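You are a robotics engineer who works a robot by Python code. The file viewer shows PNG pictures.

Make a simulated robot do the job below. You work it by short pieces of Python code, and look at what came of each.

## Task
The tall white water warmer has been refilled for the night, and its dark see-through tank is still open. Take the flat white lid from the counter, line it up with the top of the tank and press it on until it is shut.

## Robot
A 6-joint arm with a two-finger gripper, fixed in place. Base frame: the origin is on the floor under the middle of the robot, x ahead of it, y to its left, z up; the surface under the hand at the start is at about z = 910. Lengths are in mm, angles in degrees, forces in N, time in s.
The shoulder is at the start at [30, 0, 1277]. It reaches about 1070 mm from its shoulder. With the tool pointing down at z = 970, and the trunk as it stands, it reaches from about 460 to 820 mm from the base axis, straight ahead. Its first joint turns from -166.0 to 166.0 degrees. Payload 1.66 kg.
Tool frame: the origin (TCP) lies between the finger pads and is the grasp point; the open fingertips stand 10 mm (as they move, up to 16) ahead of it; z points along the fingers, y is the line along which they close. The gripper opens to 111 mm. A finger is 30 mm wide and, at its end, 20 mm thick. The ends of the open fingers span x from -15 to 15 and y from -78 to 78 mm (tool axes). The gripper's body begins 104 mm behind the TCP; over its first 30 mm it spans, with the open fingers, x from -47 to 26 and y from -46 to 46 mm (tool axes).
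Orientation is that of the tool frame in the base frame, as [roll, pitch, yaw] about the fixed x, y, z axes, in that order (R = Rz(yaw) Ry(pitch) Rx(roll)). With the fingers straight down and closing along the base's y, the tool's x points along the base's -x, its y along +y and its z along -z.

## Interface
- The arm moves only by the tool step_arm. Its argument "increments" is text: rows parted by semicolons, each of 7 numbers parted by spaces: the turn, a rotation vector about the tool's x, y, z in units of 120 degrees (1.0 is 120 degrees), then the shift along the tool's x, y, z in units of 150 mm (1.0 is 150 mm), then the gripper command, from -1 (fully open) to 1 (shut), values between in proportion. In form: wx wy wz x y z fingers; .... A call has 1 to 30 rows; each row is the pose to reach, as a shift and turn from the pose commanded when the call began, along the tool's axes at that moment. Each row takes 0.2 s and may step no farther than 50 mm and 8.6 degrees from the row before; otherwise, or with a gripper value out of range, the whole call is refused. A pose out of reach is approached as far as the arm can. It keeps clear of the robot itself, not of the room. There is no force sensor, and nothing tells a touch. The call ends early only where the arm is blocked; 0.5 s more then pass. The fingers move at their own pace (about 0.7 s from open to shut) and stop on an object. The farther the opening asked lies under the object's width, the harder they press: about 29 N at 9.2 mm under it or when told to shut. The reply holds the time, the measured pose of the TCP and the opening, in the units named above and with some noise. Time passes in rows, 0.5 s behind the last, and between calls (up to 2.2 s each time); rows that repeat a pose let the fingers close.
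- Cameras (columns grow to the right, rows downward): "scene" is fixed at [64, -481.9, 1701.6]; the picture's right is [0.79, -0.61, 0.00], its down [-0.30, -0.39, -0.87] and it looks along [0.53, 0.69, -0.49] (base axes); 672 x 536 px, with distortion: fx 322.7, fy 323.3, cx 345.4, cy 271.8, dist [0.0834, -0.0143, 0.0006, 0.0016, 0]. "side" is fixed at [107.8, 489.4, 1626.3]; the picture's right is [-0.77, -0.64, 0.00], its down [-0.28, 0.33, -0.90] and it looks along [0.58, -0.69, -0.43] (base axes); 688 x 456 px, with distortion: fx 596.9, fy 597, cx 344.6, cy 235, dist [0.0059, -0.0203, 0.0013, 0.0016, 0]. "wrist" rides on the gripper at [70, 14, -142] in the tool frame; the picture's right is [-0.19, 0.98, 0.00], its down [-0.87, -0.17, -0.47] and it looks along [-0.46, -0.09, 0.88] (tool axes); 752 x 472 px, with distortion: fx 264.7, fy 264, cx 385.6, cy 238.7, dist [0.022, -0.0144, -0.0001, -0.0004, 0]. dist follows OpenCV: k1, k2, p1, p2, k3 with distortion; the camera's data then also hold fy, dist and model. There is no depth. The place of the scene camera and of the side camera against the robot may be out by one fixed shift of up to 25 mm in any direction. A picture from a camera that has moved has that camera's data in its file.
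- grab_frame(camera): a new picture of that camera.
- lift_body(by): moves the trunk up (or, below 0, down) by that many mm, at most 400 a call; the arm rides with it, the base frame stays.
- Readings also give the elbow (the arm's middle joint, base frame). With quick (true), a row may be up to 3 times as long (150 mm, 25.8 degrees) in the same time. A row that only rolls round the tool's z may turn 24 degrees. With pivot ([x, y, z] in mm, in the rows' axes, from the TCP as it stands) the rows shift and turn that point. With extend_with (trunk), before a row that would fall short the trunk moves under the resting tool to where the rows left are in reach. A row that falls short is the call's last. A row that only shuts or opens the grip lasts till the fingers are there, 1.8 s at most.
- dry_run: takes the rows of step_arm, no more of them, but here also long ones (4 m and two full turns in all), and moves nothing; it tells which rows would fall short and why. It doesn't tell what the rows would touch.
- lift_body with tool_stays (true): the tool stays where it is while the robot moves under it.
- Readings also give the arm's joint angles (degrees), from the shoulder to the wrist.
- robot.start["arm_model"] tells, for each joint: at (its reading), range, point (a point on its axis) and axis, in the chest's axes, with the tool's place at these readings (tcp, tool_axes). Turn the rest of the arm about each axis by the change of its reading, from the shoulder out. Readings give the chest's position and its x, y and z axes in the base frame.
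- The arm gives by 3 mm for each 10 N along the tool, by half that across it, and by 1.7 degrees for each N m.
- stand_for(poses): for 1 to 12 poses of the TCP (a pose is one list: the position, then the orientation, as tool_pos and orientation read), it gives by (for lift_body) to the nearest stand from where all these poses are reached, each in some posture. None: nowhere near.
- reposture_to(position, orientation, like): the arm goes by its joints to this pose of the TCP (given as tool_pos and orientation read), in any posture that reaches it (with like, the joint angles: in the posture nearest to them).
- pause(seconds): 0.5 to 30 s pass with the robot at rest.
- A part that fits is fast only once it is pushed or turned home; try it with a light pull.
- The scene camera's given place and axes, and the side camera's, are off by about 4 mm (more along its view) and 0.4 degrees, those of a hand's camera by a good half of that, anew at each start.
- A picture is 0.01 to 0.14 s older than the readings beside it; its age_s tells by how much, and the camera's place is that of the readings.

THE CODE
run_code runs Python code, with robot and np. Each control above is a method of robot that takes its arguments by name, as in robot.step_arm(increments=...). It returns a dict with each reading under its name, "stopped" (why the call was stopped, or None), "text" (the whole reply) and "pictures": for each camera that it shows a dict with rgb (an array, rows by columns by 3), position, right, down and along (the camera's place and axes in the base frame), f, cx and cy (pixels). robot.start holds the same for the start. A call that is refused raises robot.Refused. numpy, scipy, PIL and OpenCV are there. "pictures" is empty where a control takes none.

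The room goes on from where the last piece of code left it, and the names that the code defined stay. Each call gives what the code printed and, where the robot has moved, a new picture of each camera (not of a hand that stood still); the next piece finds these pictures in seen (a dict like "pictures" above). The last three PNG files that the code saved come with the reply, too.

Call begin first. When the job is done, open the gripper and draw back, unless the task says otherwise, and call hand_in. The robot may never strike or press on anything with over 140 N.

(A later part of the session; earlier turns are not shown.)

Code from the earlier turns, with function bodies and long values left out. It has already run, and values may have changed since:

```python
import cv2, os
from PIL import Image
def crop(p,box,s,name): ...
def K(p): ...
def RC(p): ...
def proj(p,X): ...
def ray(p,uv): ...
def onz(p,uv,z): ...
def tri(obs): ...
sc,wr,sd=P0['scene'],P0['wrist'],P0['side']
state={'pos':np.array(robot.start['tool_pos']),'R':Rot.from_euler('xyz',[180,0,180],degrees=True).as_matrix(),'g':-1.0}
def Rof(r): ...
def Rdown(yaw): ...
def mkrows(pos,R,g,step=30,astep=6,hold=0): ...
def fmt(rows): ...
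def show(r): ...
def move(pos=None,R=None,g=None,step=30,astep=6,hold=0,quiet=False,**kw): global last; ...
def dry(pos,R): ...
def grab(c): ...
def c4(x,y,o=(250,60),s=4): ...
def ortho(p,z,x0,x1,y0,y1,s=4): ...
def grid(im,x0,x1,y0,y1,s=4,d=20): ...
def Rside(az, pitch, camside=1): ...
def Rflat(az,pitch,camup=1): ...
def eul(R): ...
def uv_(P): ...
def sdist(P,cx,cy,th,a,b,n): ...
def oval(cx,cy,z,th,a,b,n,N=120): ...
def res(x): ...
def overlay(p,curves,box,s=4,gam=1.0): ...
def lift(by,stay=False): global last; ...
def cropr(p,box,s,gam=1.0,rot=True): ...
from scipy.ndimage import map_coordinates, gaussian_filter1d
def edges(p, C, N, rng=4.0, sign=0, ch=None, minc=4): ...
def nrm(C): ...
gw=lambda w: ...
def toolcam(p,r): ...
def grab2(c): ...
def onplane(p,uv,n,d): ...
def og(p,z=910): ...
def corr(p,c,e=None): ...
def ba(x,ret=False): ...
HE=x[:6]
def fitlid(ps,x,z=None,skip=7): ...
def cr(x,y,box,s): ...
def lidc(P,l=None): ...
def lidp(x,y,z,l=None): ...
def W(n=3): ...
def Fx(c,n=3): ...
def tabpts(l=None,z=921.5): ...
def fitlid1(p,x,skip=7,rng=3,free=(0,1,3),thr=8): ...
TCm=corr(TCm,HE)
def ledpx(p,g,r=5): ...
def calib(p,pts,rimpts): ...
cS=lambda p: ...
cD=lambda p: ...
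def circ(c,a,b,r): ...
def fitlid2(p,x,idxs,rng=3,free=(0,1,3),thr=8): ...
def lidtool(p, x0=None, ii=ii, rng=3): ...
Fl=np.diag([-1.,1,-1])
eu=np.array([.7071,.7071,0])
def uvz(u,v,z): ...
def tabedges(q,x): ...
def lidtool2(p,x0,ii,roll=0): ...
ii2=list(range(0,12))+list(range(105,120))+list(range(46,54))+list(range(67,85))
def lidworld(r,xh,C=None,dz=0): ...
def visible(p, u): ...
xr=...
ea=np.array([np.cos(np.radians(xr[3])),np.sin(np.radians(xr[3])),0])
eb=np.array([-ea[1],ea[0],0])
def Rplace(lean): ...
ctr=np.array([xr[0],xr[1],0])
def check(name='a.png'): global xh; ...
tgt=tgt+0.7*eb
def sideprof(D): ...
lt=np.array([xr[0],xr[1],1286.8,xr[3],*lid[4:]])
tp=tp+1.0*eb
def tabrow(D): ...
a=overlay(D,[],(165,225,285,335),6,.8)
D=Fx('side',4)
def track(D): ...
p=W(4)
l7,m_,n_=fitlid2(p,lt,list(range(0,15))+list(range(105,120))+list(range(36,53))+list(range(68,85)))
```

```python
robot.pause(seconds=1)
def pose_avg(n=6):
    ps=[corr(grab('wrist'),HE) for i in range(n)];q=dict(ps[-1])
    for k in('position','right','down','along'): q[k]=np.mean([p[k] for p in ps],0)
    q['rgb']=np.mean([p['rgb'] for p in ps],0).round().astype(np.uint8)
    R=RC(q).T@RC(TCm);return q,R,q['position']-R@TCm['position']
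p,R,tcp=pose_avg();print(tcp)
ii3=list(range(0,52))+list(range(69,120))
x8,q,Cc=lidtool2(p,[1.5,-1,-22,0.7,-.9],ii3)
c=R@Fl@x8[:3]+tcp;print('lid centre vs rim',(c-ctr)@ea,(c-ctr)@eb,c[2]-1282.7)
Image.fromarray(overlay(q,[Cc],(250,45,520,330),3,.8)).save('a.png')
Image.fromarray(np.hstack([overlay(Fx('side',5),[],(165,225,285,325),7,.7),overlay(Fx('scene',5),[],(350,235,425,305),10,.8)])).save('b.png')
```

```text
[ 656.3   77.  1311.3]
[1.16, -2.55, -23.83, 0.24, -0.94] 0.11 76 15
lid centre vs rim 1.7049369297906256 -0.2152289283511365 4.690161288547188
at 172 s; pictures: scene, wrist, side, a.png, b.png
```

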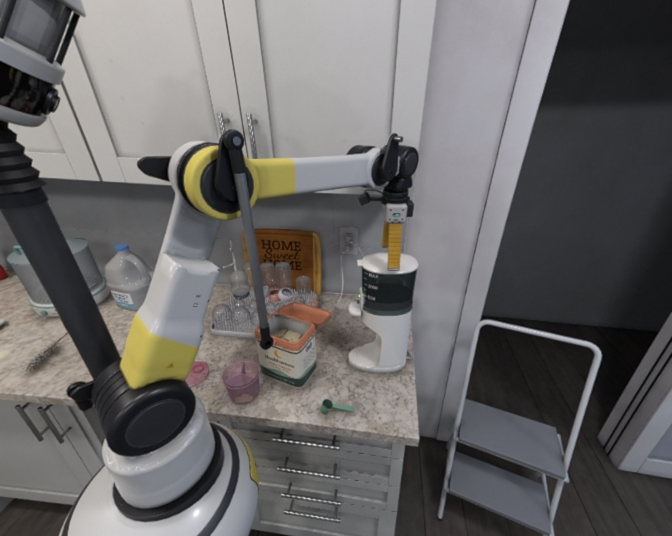

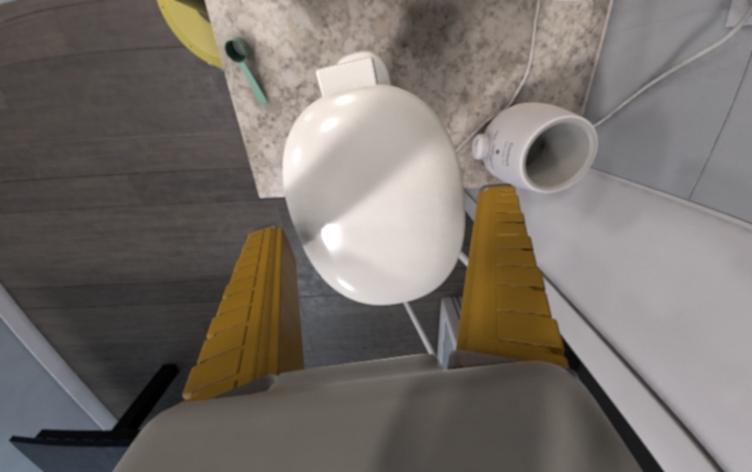

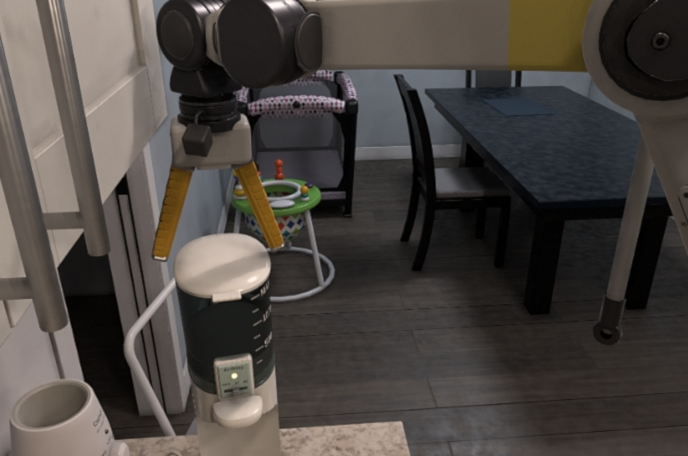

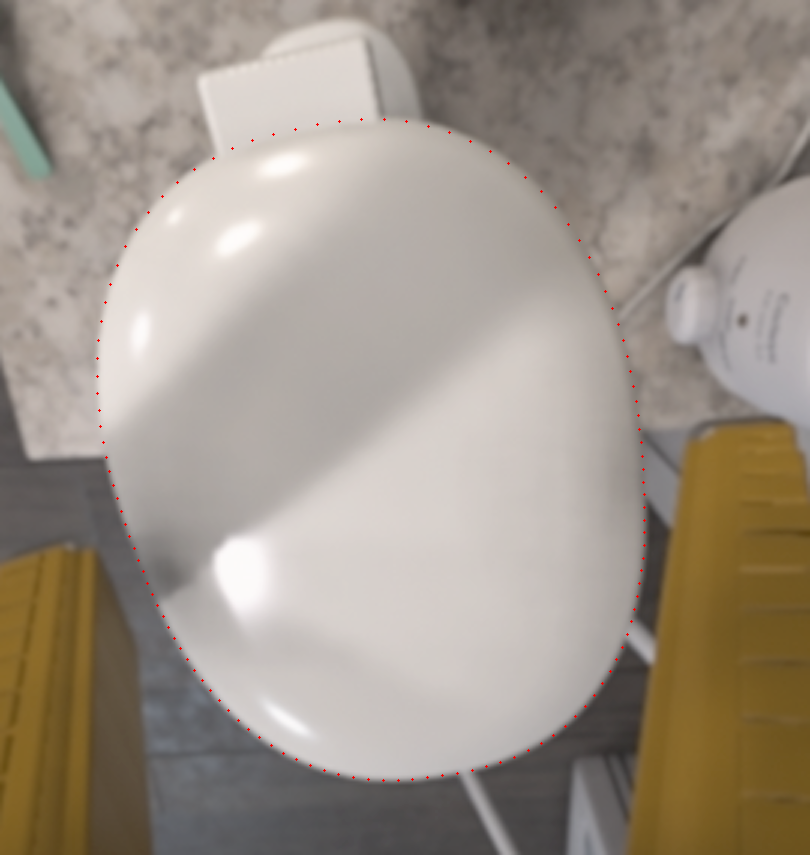

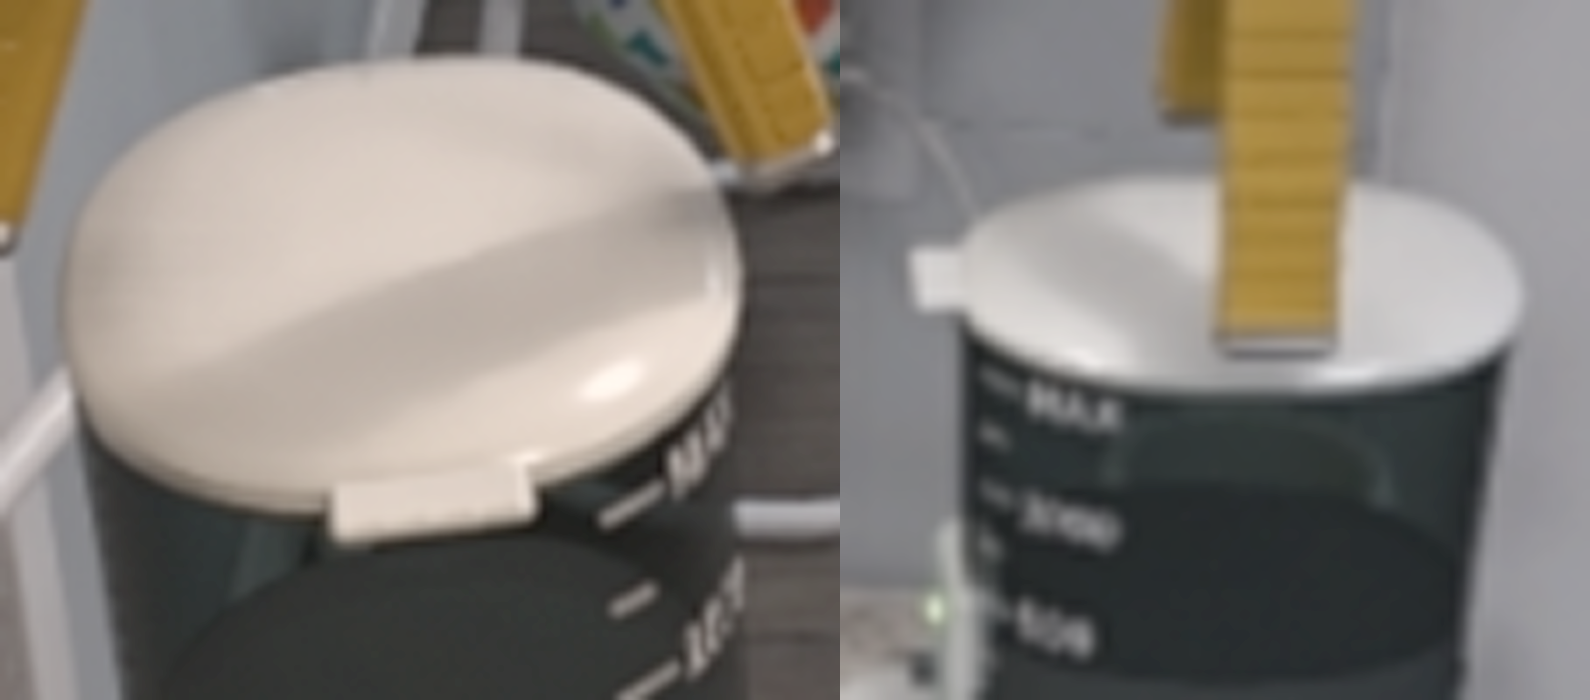

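```python
t2=state['pos']*[1,1,0]-1.9*eb+0.3*ea
r=move(t2+[0,0,1298],Rplace(0.8),step=4)
p,R,tcp=pose_avg(3);x8,q,Cc=lidtool2(p,[1,-.5,-12,0.3,-.9],ii2)
t2=t2+(x8[1]+0.1)*eb;zz=1298+x8[2]-0.3;print(zz)
r=move(t2+[0,0,zz],step=3)
p,R,tcp=pose_avg(3);x8,q,Cc=lidtool2(p,[1,0,0,0.3,-.9],ii2);print(track(Fx('side',4)))
r=move(g=gw(105),hold=2)
r=move(g=gw(98),hold=2)
p,R,tcp=pose_avg(3);x8,q,Cc=lidtool2(p,x8,ii2);print(track(Fx('side',4)))
for dz in (1,2,3,4):
    r=move(t2+[0,0,zz+dz],step=1,hold=1)
    p,R,tcp=pose_avg(3);x8,q,Cc=lidtool2(p,x8,ii2);print(dz,track(Fx('side',4)))
```

```text
t 173.5 pos [652.5, 74.8, 1298.5] ori [179.1, -0.1, 143.6] w 110.8 J [-6.6, 29.3, 0.0, 96.7, 0.7, 89.5, 43.0] stop None trunk [-260.0, 330.0]
[0.46, -0.35, -12.37, 0.44, -1.83] 0.12 49 15
1285.3330910394088
t 174.8 pos [652.7, 73.3, 1286.3] ori [179.1, -0.1, 143.6] w 110.8 J [-6.5, 29.5, 0.0, 98.8, 0.7, 89.5, 42.9] stop None trunk [-260.0, 330.0]
[0.13, 0.74, 0.64, 0.4, -1.83] 0.18 50 15
{'tabrow': 300.36, 'tabL': 211.95, 'tabR': 240.88, 'lidR': 269.88, 'nearL': 296.85, 'panelL': 214.2, 'paneltop': 358.48, 'tankR': 276.13}
t 176.2 pos [654.3, 75.0, 1287.6] ori [179.0, -0.1, 143.6] w 107.4 J [-6.5, 29.4, 0.0, 98.7, 0.8, 89.4, 42.9] stop None trunk [-260.0, 330.0]
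t 177.6 pos [654.4, 75.1, 1287.6] ori [179.1, -0.2, 143.5] w 104.6 J [-6.6, 29.5, 0.0, 98.6, 0.7, 89.5, 43.1] stop None trunk [-260.0, 330.0]
[0.45, -0.21, -0.65, 0.43, -1.83] 0.2 50 15
{'tabrow': 300.27, 'tabL': 211.75, 'tabR': 240.73, 'lidR': 269.49, 'nearL': 296.8, 'panelL': 214.38, 'paneltop': 358.49, 'tankR': 276.21}
t 178.3 pos [654.3, 75.0, 1287.8] ori [179.3, 0.0, 143.5] w 103.9 J [-6.6, 29.5, 0.0, 98.5, 0.6, 89.6, 43.1] stop None trunk [-260.0, 330.0]
[0.43, -0.22, -0.68, 0.4, -1.85] 0.19 50 15
1 {'tabrow': 300.08, 'tabL': 211.8, 'tabR': 240.75, 'lidR': 269.62, 'nearL': 296.65, 'panelL': 214.52, 'paneltop': 358.47, 'tankR': 276.25}
t 178.8 pos [654.5, 74.8, 1287.6] ori [179.4, 0.0, 143.5] w 103.9 J [-6.6, 29.6, 0.0, 98.3, 0.5, 89.6, 43.1] stop None trunk [-260.0, 330.0]
[0.43, -0.21, -0.72, 0.41, -1.86] 0.2 50 15
2 {'tabrow': 299.57, 'tabL': 211.83, 'tabR': 240.7, 'lidR': 269.74, 'nearL': 296.1, 'panelL': 214.18, 'paneltop': 358.48, 'tankR': 276.16}
t 179.4 pos [654.6, 74.8, 1289.4] ori [179.4, 0.0, 143.5] w 103.9 J [-6.6, 29.6, 0.0, 98.2, 0.5, 89.6, 43.1] stop None trunk [-260.0, 330.0]
[0.44, -0.22, -0.71, 0.42, -1.85] 0.2 50 15
3 {'tabrow': 298.88, 'tabL': 212.08, 'tabR': 240.58, 'lidR': 270.02, 'nearL': 295.38, 'panelL': 214.25, 'paneltop': 358.48, 'tankR': 276.15}
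t 179.9 pos [652.9, 74.1, 1289.9] ori [179.3, 0.0, 143.5] w 103.9 J [-6.6, 29.5, 0.0, 98.1, 0.5, 89.6, 43.0] stop None trunk [-260.0, 330.0]
[0.46, -0.21, -0.67, 0.41, -1.8] 0.2 50 15
4 {'tabrow': 298.36, 'tabL': 212.78, 'tabR': 240.93, 'lidR': 270.65, 'nearL': 294.92, 'panelL': 214.25, 'paneltop': 358.49, 'tankR': 276.15}
at 180 s; pictures: scene, wrist, side
```

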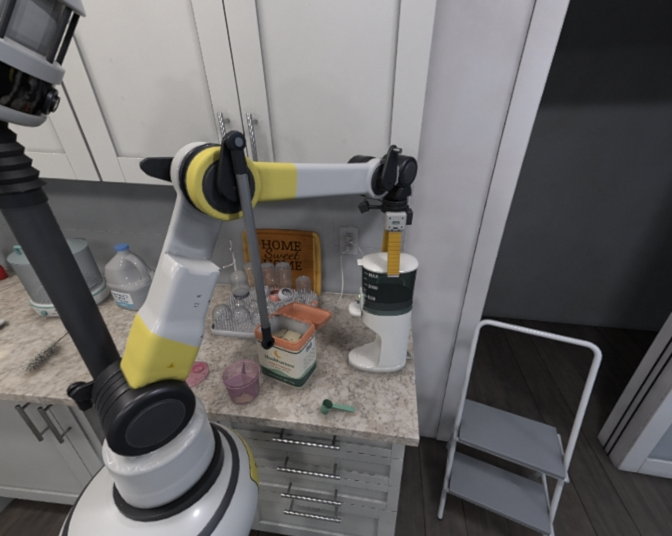

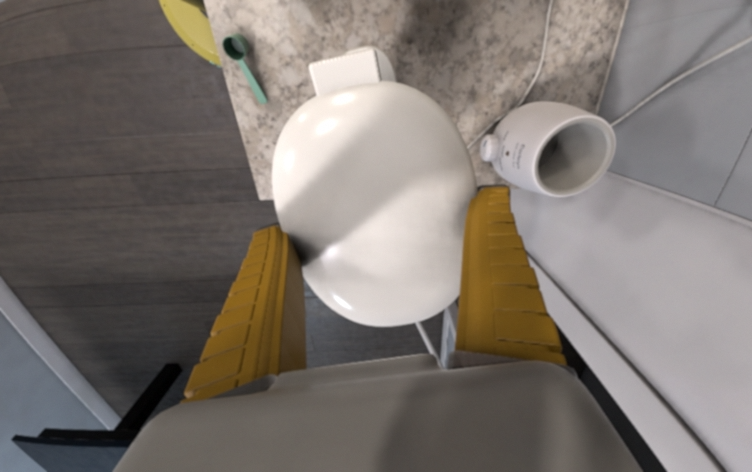

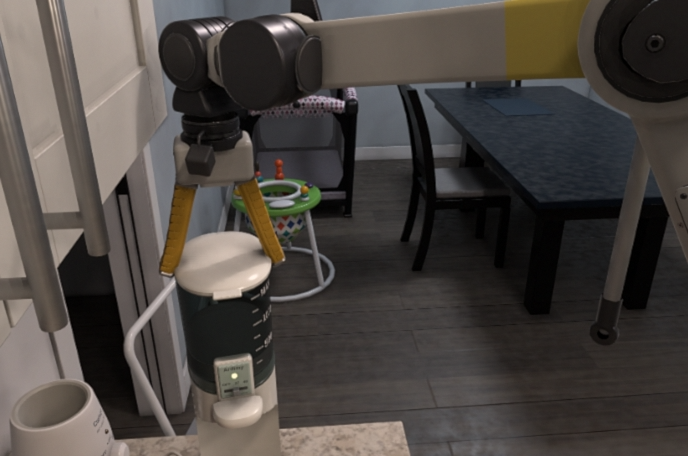

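```python
def trackS(S):
    g=S['rgb'].astype(float)[...,1]
    def e(fixed,rng_,sg,horiz):
        v=[]
        for k in fixed:
            ts=np.arange(*rng_,.05);co=[np.full(len(ts),k),ts] if horiz else [ts,np.full(len(ts),k)]
            v.append(ts[(sg*gaussian_filter1d(map_coordinates(g,co,order=1),12,order=1)).argmax()])
        return round(float(np.mean(v)),2)
    return dict(tabtip=e((261,262,263),(353,360),1,True),near=e(range(376,384),(269,279),-1,False),tankL=e(range(274,282),(358,366),-1,True))
log=[]
def obs(tag):
    global x8
    p,R,tcp=pose_avg(3);x8,q,Cc=lidtool2(p,x8,ii2);c=R@Fl@x8[:3]+tcp
    D=Fx('side',4);S=Fx('scene',4);log.append((tag,D,S,p))
    t=track(D);print('  ',tag,'lid a,b,z',np.round([(c-ctr)@ea,(c-ctr)@eb,c[2]-1282.7],1).tolist(),[t[k] for k in('tabrow','tabL','tabR','lidR','nearL','panelL')],trackS(S))
    return c
r=move(t2+[0,0,1305],Rplace(1.2),step=3)
r=move(tgt+[0,0,1305],Rplace(1.2),step=1);c=obs('up')
r=move(tgt+[0,0,1294],Rplace(0.9),step=2);c=obs('1294')
r=move(tgt+[0,0,1289.5],step=1.5);c=obs('1289.5')
```

```text
t 181.5 pos [653.7, 74.5, 1306.2] ori [179.0, -0.1, 143.5] w 103.9 J [-6.5, 29.0, 0.0, 95.7, 0.9, 89.3, 42.9] stop None trunk [-260.0, 330.0]
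t 182.4 pos [655.7, 76.0, 1306.3] ori [179.0, -0.1, 143.5] w 103.9 J [-6.6, 29.2, 0.0, 95.6, 0.9, 89.3, 43.1] stop None trunk [-260.0, 330.0]
[0.66, -0.27, -0.69, 0.35, -1.67] 0.19 51 15
   up lid a,b,z [-0.5, -1.4, 22.6] [296.75, 210.88, 237.88, 266.28, 295.29, 214.27] {'tabtip': 358.95, 'near': 273.7, 'tankL': 361.58}
t 183.8 pos [656.0, 75.9, 1294.8] ori [179.2, 0.0, 143.5] w 103.9 J [-6.7, 29.7, 0.0, 97.1, 0.5, 89.6, 43.2] stop None trunk [-260.0, 330.0]
[0.45, -0.22, -0.69, 0.41, -1.8] 0.19 50 15
   1294 lid a,b,z [0.3, 0.4, 11.9] [296.52, 211.65, 236.3, 268.3, 290.81, 214.24] {'tabtip': 357.45, 'near': 270.45, 'tankL': 361.59}
t 184.8 pos [656.5, 76.1, 1291.4] ori [179.3, 0.0, 143.5] w 103.9 J [-6.7, 29.8, 0.0, 97.9, 0.5, 89.6, 43.2] stop None trunk [-260.0, 330.0]
[0.46, -0.22, -0.68, 0.4, -1.79] 0.2 50 15
   1289.5 lid a,b,z [-0.2, -0.4, 6.7] [297.75, 210.5, 238.13, 268.55, 294.98, 214.25] {'tabtip': 357.33, 'near': 271.91, 'tankL': 361.58}
at 185 s; pictures: scene, wrist, side
```

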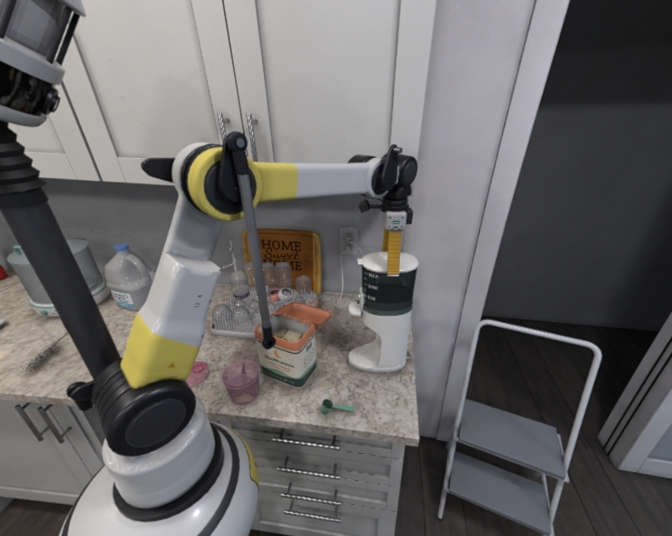

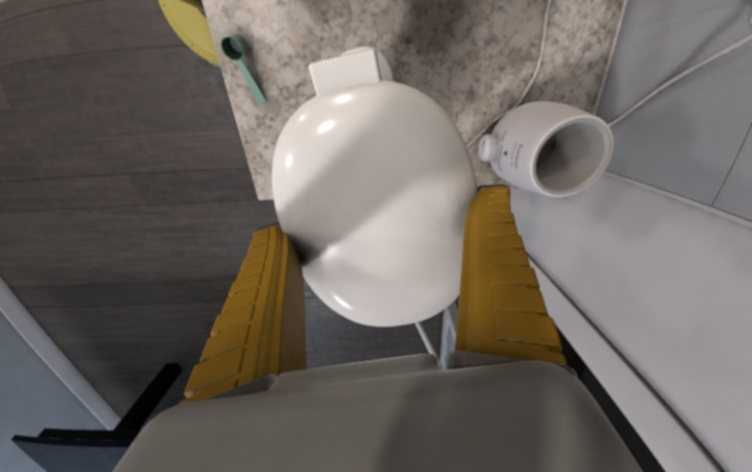

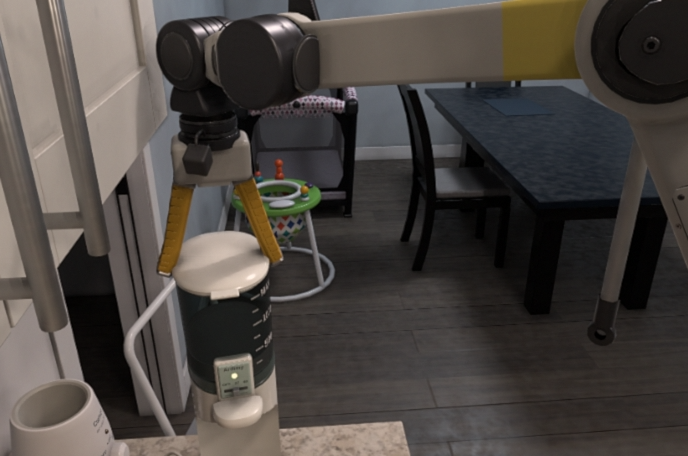

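```python
for z in (1288,1287,1286,1284.5,1282,1279):
    r=move(tgt+[0,0,z],step=1,hold=1);c=obs(str(z))
robot.pause(seconds=1.5);c=obs('held')
for z in (1283,1285.5,1287):
    r=move(tgt+[0,0,z],step=1.5,hold=1);c=obs(str(z))
```

```text
t 185.5 pos [656.1, 75.8, 1288.6] ori [179.3, 0.0, 143.5] w 103.9 J [-6.7, 29.8, 0.0, 98.0, 0.5, 89.6, 43.2] stop None trunk [-260.0, 330.0]
[0.43, -0.22, -0.74, 0.42, -1.85] 0.2 50 15
   1288 lid a,b,z [-0.5, -0.6, 6.0] [298.68, 210.33, 238.7, 268.45, 295.52, 214.26] {'tabtip': 357.32, 'near': 272.15, 'tankL': 361.58}
t 186.0 pos [655.2, 74.7, 1288.1] ori [179.2, 0.0, 143.5] w 103.9 J [-6.7, 29.9, 0.0, 98.2, 0.5, 89.6, 43.2] stop None trunk [-260.0, 330.0]
[0.35, -0.22, -0.74, 0.43, -1.92] 0.2 50 15
   1287 lid a,b,z [-0.0, -0.9, 6.4] [299.55, 210.38, 239.0, 268.32, 296.4, 214.27] {'tabtip': 357.23, 'near': 272.37, 'tankL': 361.58}
t 186.5 pos [655.1, 75.8, 1286.9] ori [179.2, 0.0, 143.5] w 103.9 J [-6.8, 29.8, 0.0, 98.4, 0.5, 89.6, 43.3] stop None trunk [-260.0, 330.0]
[0.44, -0.23, -0.72, 0.42, -1.86] 0.19 50 15
   1286 lid a,b,z [-1.1, 1.0, 4.8] [300.44, 210.48, 239.4, 268.27, 297.33, 214.28] {'tabtip': 356.65, 'near': 272.65, 'tankL': 361.58}
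t 187.2 pos [655.0, 75.7, 1286.7] ori [179.1, -0.1, 143.5] w 104.2 J [-6.7, 29.7, 0.0, 98.5, 0.7, 89.5, 43.2] stop None trunk [-260.0, 330.0]
[0.46, -0.2, -0.65, 0.44, -1.84] 0.2 50 15
   1284.5 lid a,b,z [-0.5, -0.2, 4.2] [300.52, 210.65, 239.53, 268.35, 297.38, 214.25] {'tabtip': 356.65, 'near': 272.7, 'tankL': 361.59}
t 188.1 pos [654.9, 75.6, 1286.5] ori [179.0, -0.1, 143.5] w 105.1 J [-6.7, 29.7, 0.0, 98.6, 0.7, 89.4, 43.2] stop None trunk [-260.0, 330.0]
[0.47, -0.2, -0.49, 0.39, -1.83] 0.19 50 15
   1282 lid a,b,z [-0.4, -0.3, 4.3] [300.54, 210.73, 239.63, 268.39, 297.37, 214.2] {'tabtip': 356.65, 'near': 272.69, 'tankL': 361.59}
t 189.0 pos [653.4, 76.3, 1286.4] ori [179.0, -0.1, 143.5] w 105.9 J [-6.7, 29.7, 0.0, 98.6, 0.8, 89.4, 43.1] stop None trunk [-260.0, 330.0]
[0.46, -0.2, -0.29, 0.35, -1.86] 0.21 50 15
   1279 lid a,b,z [-1.5, -0.7, 2.9] [300.56, 210.73, 239.68, 268.44, 297.39, 214.29] {'tabtip': 356.63, 'near': 272.69, 'tankL': 361.59}
[0.46, -0.2, -0.31, 0.37, -1.87] 0.2 50 15
   held lid a,b,z [-1.5, -0.7, 2.9] [300.55, 210.78, 239.7, 268.46, 297.37, 214.29] {'tabtip': 356.65, 'near': 272.69, 'tankL': 361.58}
t 191.8 pos [653.4, 76.3, 1286.6] ori [179.1, -0.1, 143.5] w 105.1 J [-6.7, 29.7, 0.0, 98.6, 0.7, 89.4, 43.1] stop None trunk [-260.0, 330.0]
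[0.46, -0.21, -0.52, 0.4, -1.86] 0.19 50 15
   1283 lid a,b,z [-1.4, -0.7, 2.9] [300.52, 210.73, 239.68, 268.41, 297.36, 214.29] {'tabtip': 356.65, 'near': 272.68, 'tankL': 361.58}
t 192.5 pos [653.5, 76.6, 1287.7] ori [179.1, -0.1, 143.5] w 104.5 J [-6.7, 29.6, 0.0, 98.5, 0.7, 89.5, 43.2] stop None trunk [-260.0, 330.0]
[0.47, -0.2, -0.63, 0.43, -1.79] 0.2 50 15
   1285.5 lid a,b,z [-0.5, -0.7, 4.5] [300.39, 210.78, 239.75, 268.57, 297.21, 214.22] {'tabtip': 356.63, 'near': 272.73, 'tankL': 361.58}
t 193.0 pos [654.9, 76.9, 1287.6] ori [179.1, -0.1, 143.5] w 104.0 J [-6.7, 29.6, 0.0, 98.4, 0.7, 89.5, 43.2] stop None trunk [-260.0, 330.0]
[0.44, -0.25, -0.76, 0.41, -1.89] 0.19 50 15
   1287 lid a,b,z [-0.9, -1.8, 4.8] [299.95, 211.05, 239.88, 269.01, 296.56, 214.26] {'tabtip': 356.7, 'near': 272.63, 'tankL': 361.59}
at 193 s; pictures: scene, wrist, side
```

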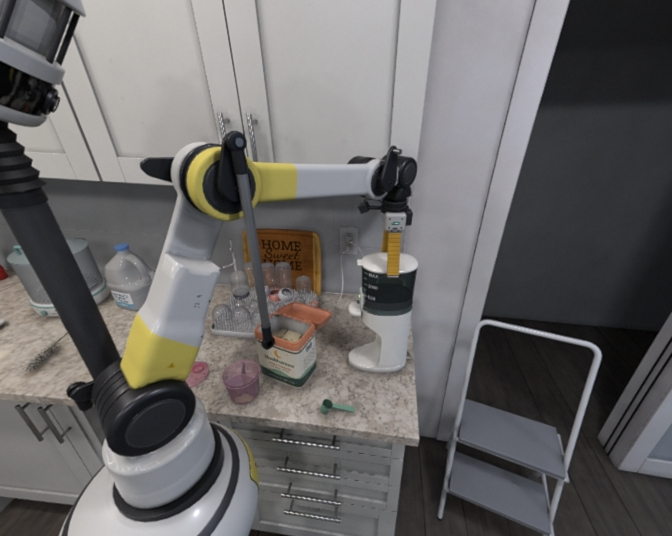

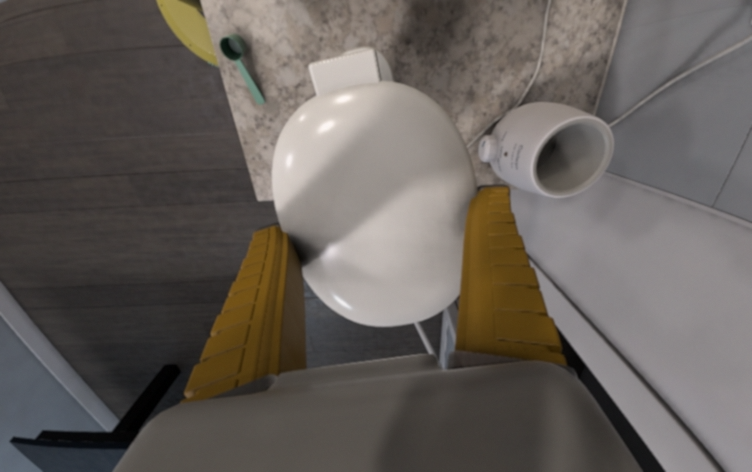

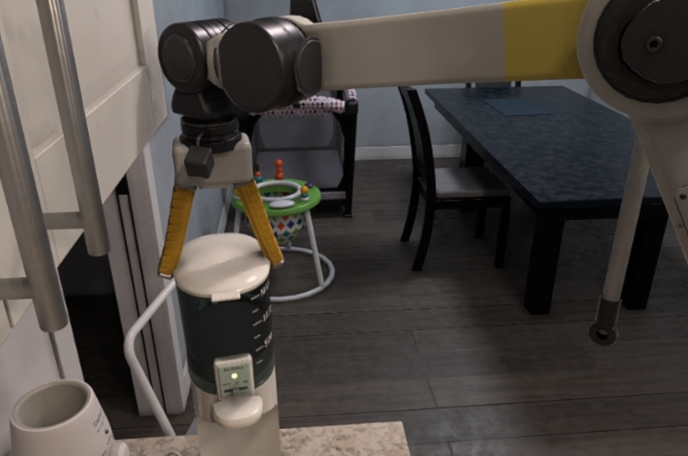

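```python
fs=sorted(f for f in os.listdir('.') if f.endswith('.png'));print(len(fs),fs[-40:])
Image.fromarray(np.hstack([overlay(log[i][1],[],(165,205,290,400),4,.6) for i in (0,2,8,len(log)-1)])).save('a.png')
```

```text
3 ['a.png', 'b.png', 'c.png']
at 193 s; pictures: a.png
```

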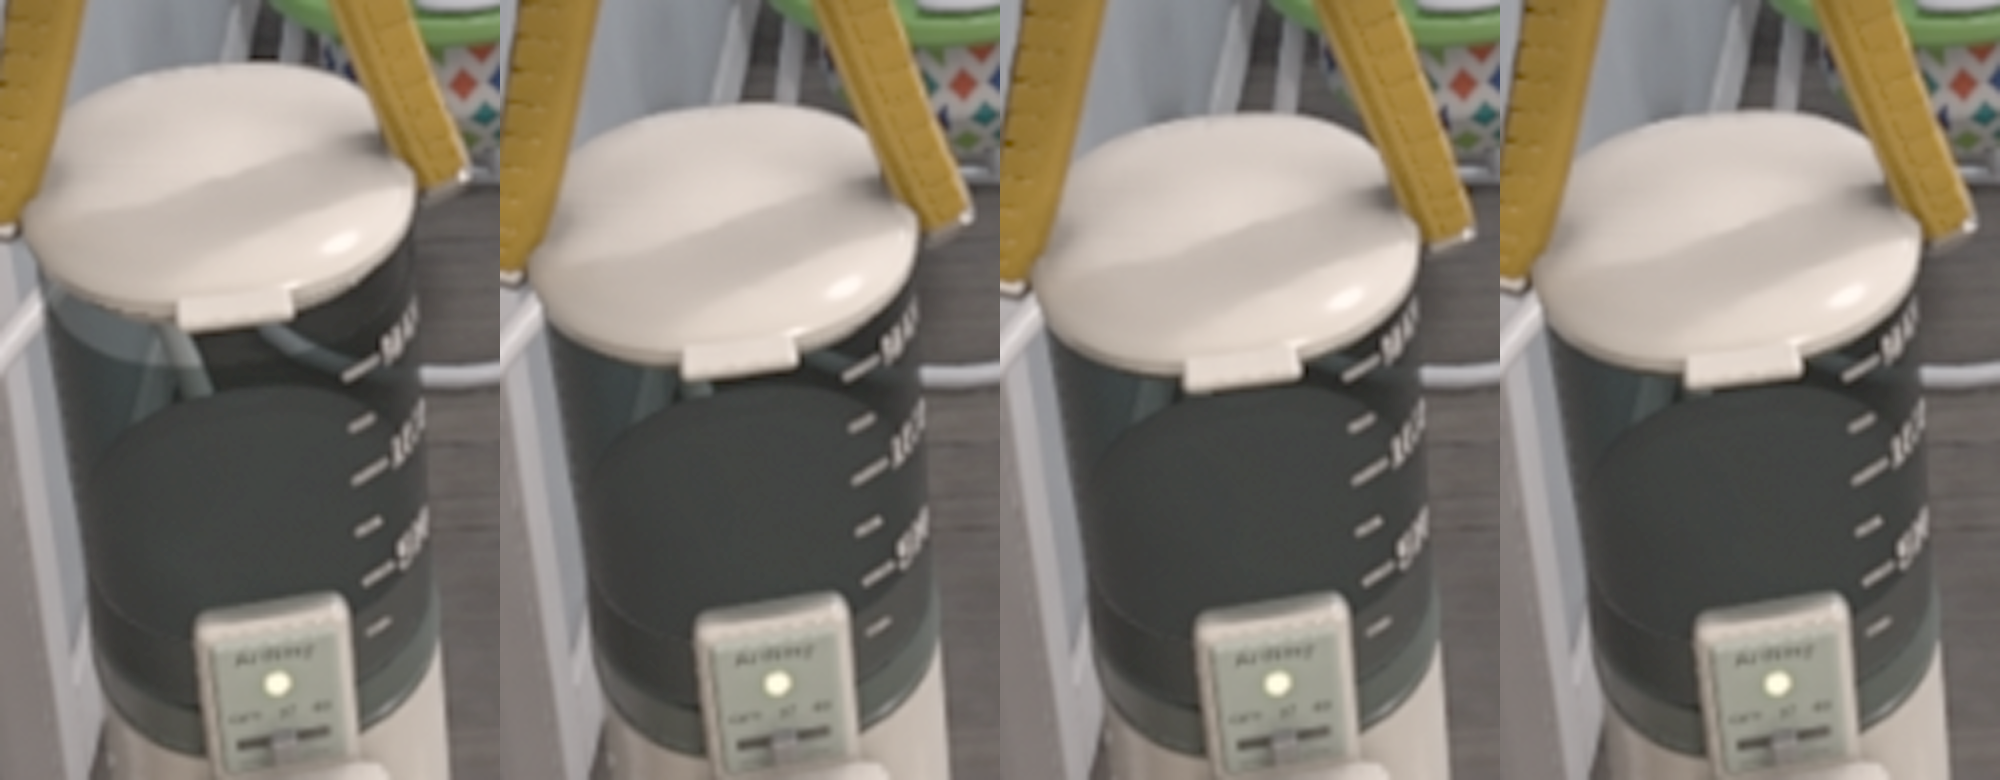

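```python
for z in (1288,1289):
    r=move(tgt+[0,0,z],step=1,hold=1);c=obs(str(z))
```

```text
t 194.3 pos [653.9, 75.4, 1289.4] ori [179.0, -0.1, 143.5] w 103.2 J [-6.7, 29.6, 0.0, 98.2, 0.7, 89.4, 43.2] stop None trunk [-260.0, 330.0]
[0.46, -0.2, -1.78, 0.38, -1.85] 0.2 50 15
   1288 lid a,b,z [-0.4, -1.1, 4.9] [299.86, 210.6, 239.6, 268.5, 296.67, 214.04] {'tabtip': 356.75, 'near': 272.51, 'tankL': 361.58}
t 195.0 pos [654.6, 75.3, 1291.0] ori [178.9, -0.2, 143.5] w 102.2 J [-6.6, 29.4, 0.0, 98.0, 0.8, 89.3, 43.1] stop None trunk [-260.0, 330.0]
[0.48, -0.06, -3.71, 0.34, -1.9] 0.19 50 15
   1289 lid a,b,z [-1.2, -1.2, 4.5] [299.95, 210.98, 239.88, 268.96, 296.61, 214.23] {'tabtip': 356.72, 'near': 272.61, 'tankL': 361.58}
at 195 s; pictures: scene, wrist, side
```

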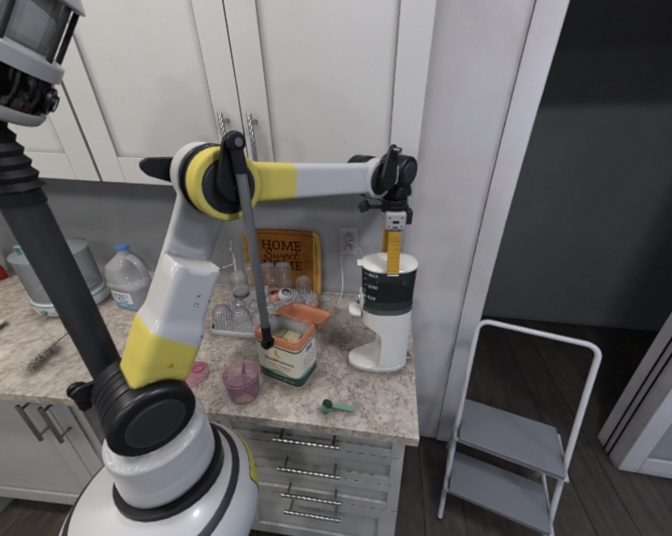

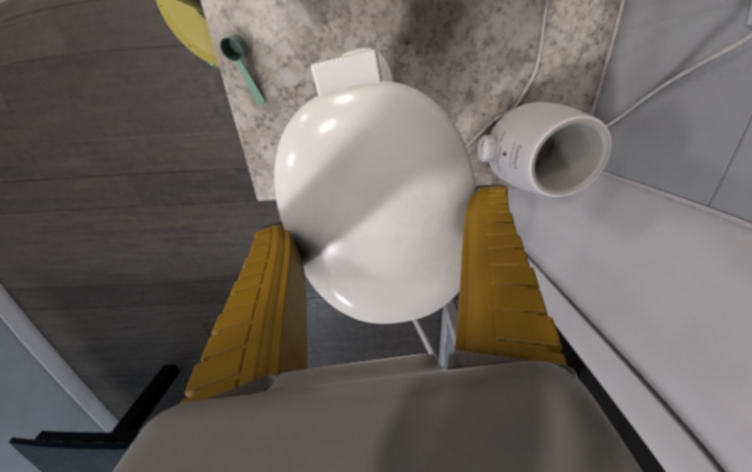

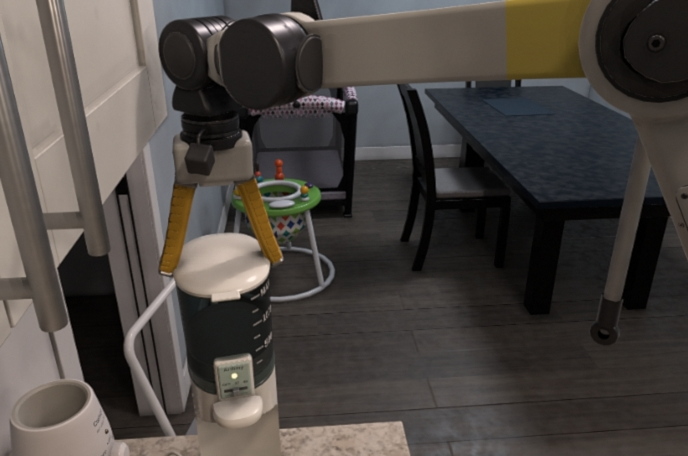

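```python
r=move(g=-1,hold=2)
print(track(Fx('side',4)))
r=move(tgt+[0,0,1314],Rplace(2.5),step=5)
r=move(tgt-40*eu+[0,0,1335],Rplace(2.5),step=15)
r=move(tgt-130*eu+[0,0,1345],Rplace(0),step=20)
r=move([520,-45,1345],Rdown(35))
r=move([530,-15,1243],Rflat(40,40,-1))
E2=W(4);print(E2['position'])
D=Fx('side',4);print(track(D),sideprof(D))
Image.fromarray(cropr(E2,(290,255,480,335),8,.8)).save('a.png')
Image.fromarray(np.hstack([overlay(D,[],(165,225,285,325),7,.7),overlay(Fx('scene',5),[],(350,235,425,305),10,.8)])).save('b.png')
```

```text
t 196.1 pos [655.4, 77.0, 1290.0] ori [179.4, -0.1, 143.4] w 111.0 J [-6.8, 29.8, 0.0, 97.9, 0.5, 89.7, 43.3] stop None trunk [-260.0, 330.0]
{'tabrow': 299.95, 'tabL': 211.03, 'tabR': 239.9, 'lidR': 269.21, 'nearL': 296.55, 'panelL': 214.26, 'paneltop': 358.48, 'tankR': 276.17}
t 197.5 pos [653.9, 76.4, 1313.9] ori [177.5, -0.1, 143.5] w 111.0 J [-6.3, 28.4, 0.0, 94.6, 1.9, 88.4, 42.6] stop None trunk [-260.0, 330.0]
t 198.8 pos [627.4, 48.7, 1336.5] ori [177.5, -0.1, 143.5] w 111.0 J [-3.8, 23.1, 0.0, 93.5, 2.0, 88.4, 40.2] stop None trunk [-260.0, 330.0]
t 200.3 pos [562.8, -15.6, 1346.9] ori [-179.9, 0.0, 143.7] w 111.0 J [1.6, 13.7, 0.0, 94.9, 0.0, 90.0, 34.8] stop None trunk [-260.0, 330.0]
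t 203.1 pos [519.0, -44.2, 1345.8] ori [179.8, -0.1, -144.8] w 111.0 J [5.4, 7.5, 0.0, 96.2, 0.2, 90.1, -40.5] stop None trunk [-260.0, 330.0]
t 205.3 pos [529.5, -16.9, 1244.0] ori [-179.8, 49.7, -139.8] w 111.0 J [21.4, 3.4, 0.0, 131.9, 46.1, 68.6, -70.8] stop None trunk [-260.0, 330.0]
[ 398.7 -102.8 1283.8]
{'tabrow': 299.93, 'tabL': 211.0, 'tabR': 239.9, 'lidR': 269.38, 'nearL': 296.56, 'panelL': 214.23, 'paneltop': 358.47, 'tankR': 276.15} ([232.45, 299.93, 296.6, 290.39], [233.9, 375.39])
at 205 s; pictures: scene, wrist, side, a.png, b.png
```

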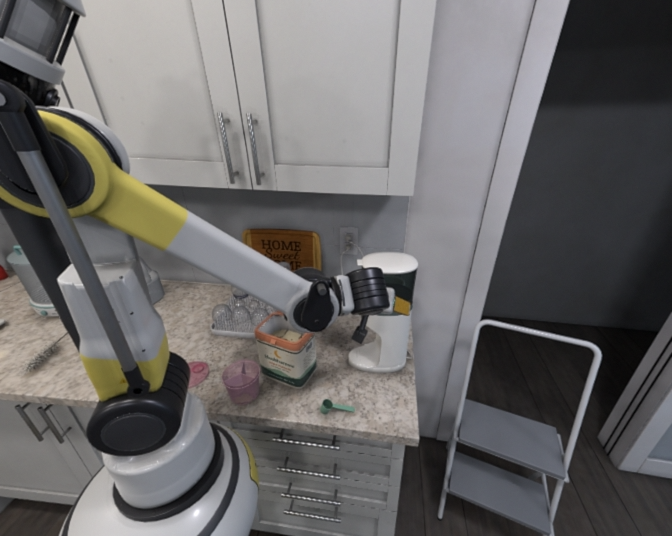

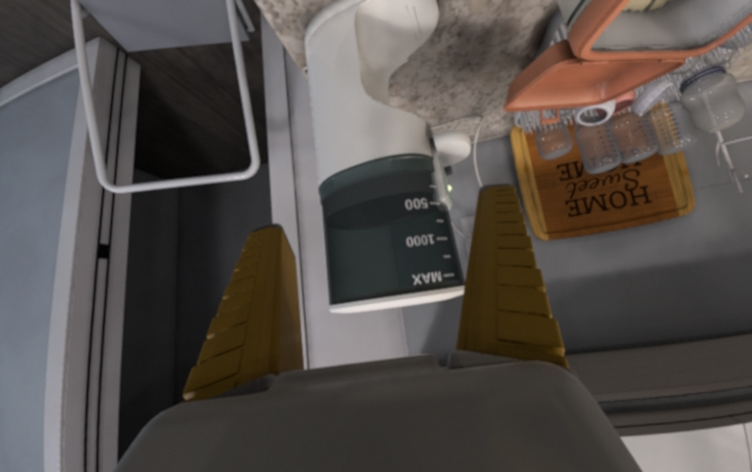

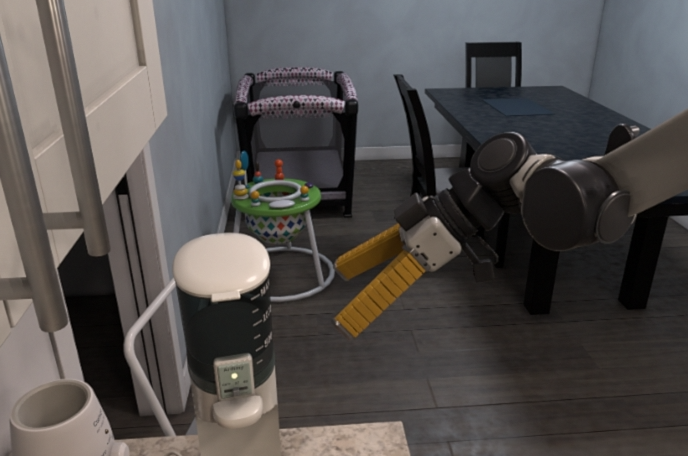

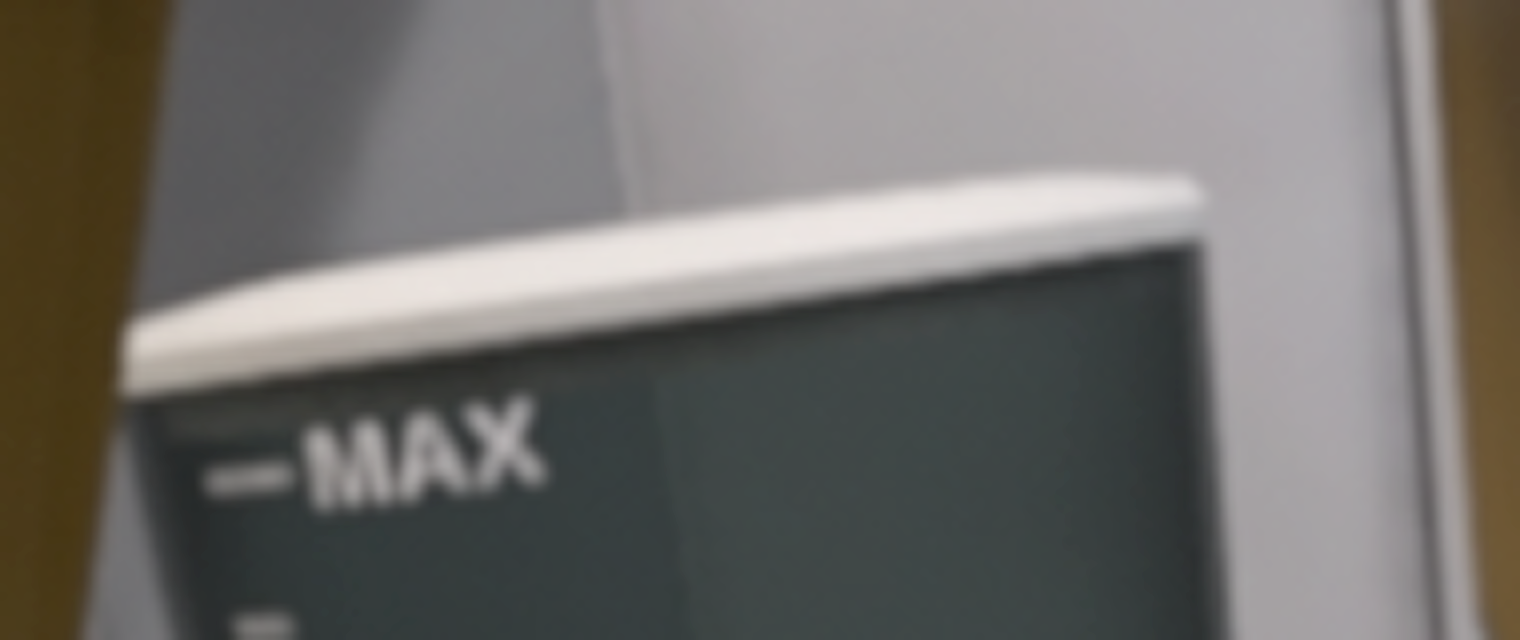

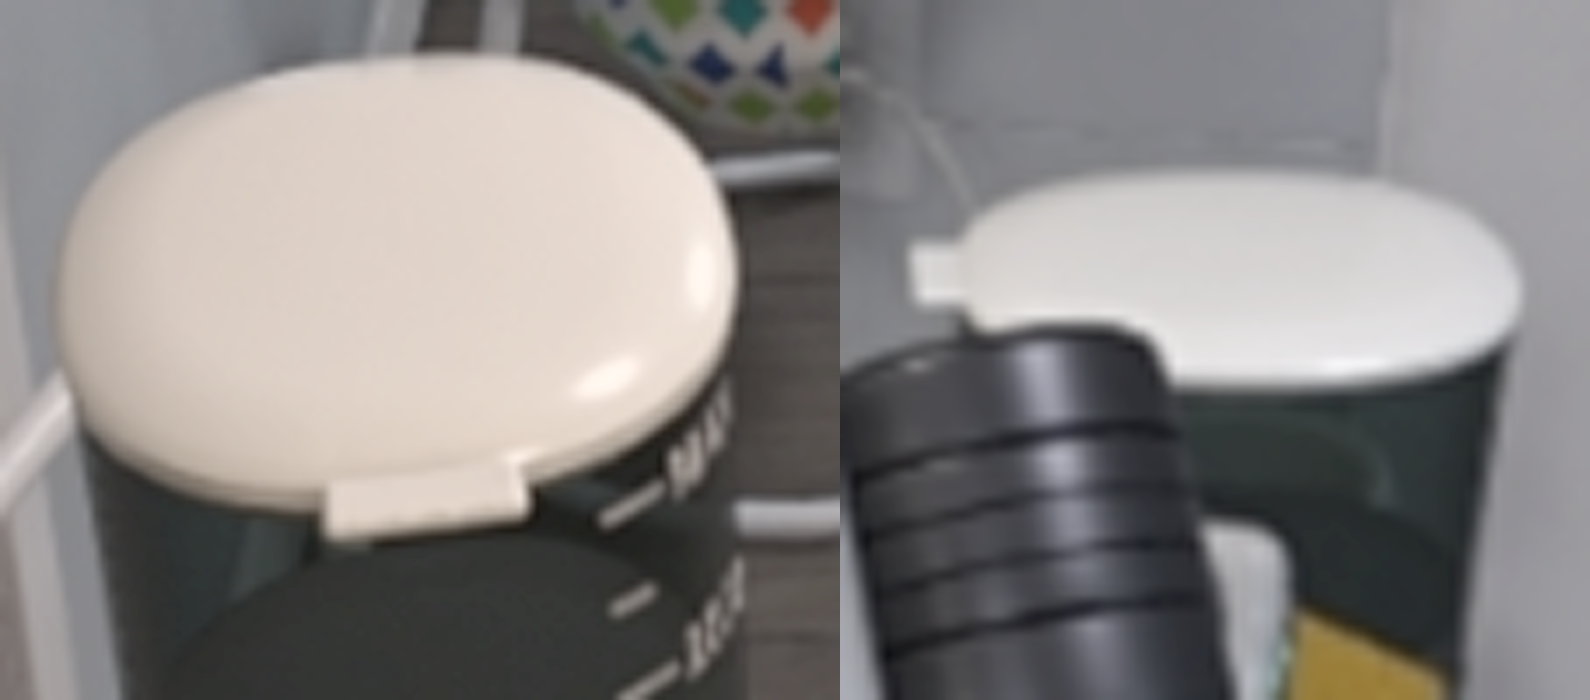

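```python
r=move([490,-40,1400],Rdown(20))
r=move([458,116,1475],Rdown(0))
robot.pause(seconds=3)
D=Fx('side',4);S=Fx('scene',4);print(track(D))
Image.fromarray(np.hstack([overlay(sc,[],(170,220,440,450),3),overlay(S,[],(170,220,440,450),3)])).save('a.png')
Image.fromarray(np.hstack([overlay(sd,[],(190,340,280,440),6),overlay(D,[],(190,340,280,440),6)])).save('b.png')
```

```text
t 207.6 pos [490.5, -41.3, 1402.2] ori [179.9, -0.4, -160.0] w 111.0 J [4.9, 2.7, 0.0, 87.4, -0.1, 90.4, -24.9] stop None trunk [-260.0, 330.0]
t 209.4 pos [458.8, 115.9, 1476.3] ori [-179.8, -0.3, -179.9] w 111.0 J [-15.2, 1.7, 0.0, 74.9, -0.1, 90.3, 15.1] stop None trunk [-260.0, 330.0]
{'tabrow': 299.91, 'tabL': 211.03, 'tabR': 239.88, 'lidR': 269.36, 'nearL': 296.55, 'panelL': 214.26, 'paneltop': 358.45, 'tankR': 276.17}
at 212 s; pictures: scene, wrist, side, a.png, b.png
```

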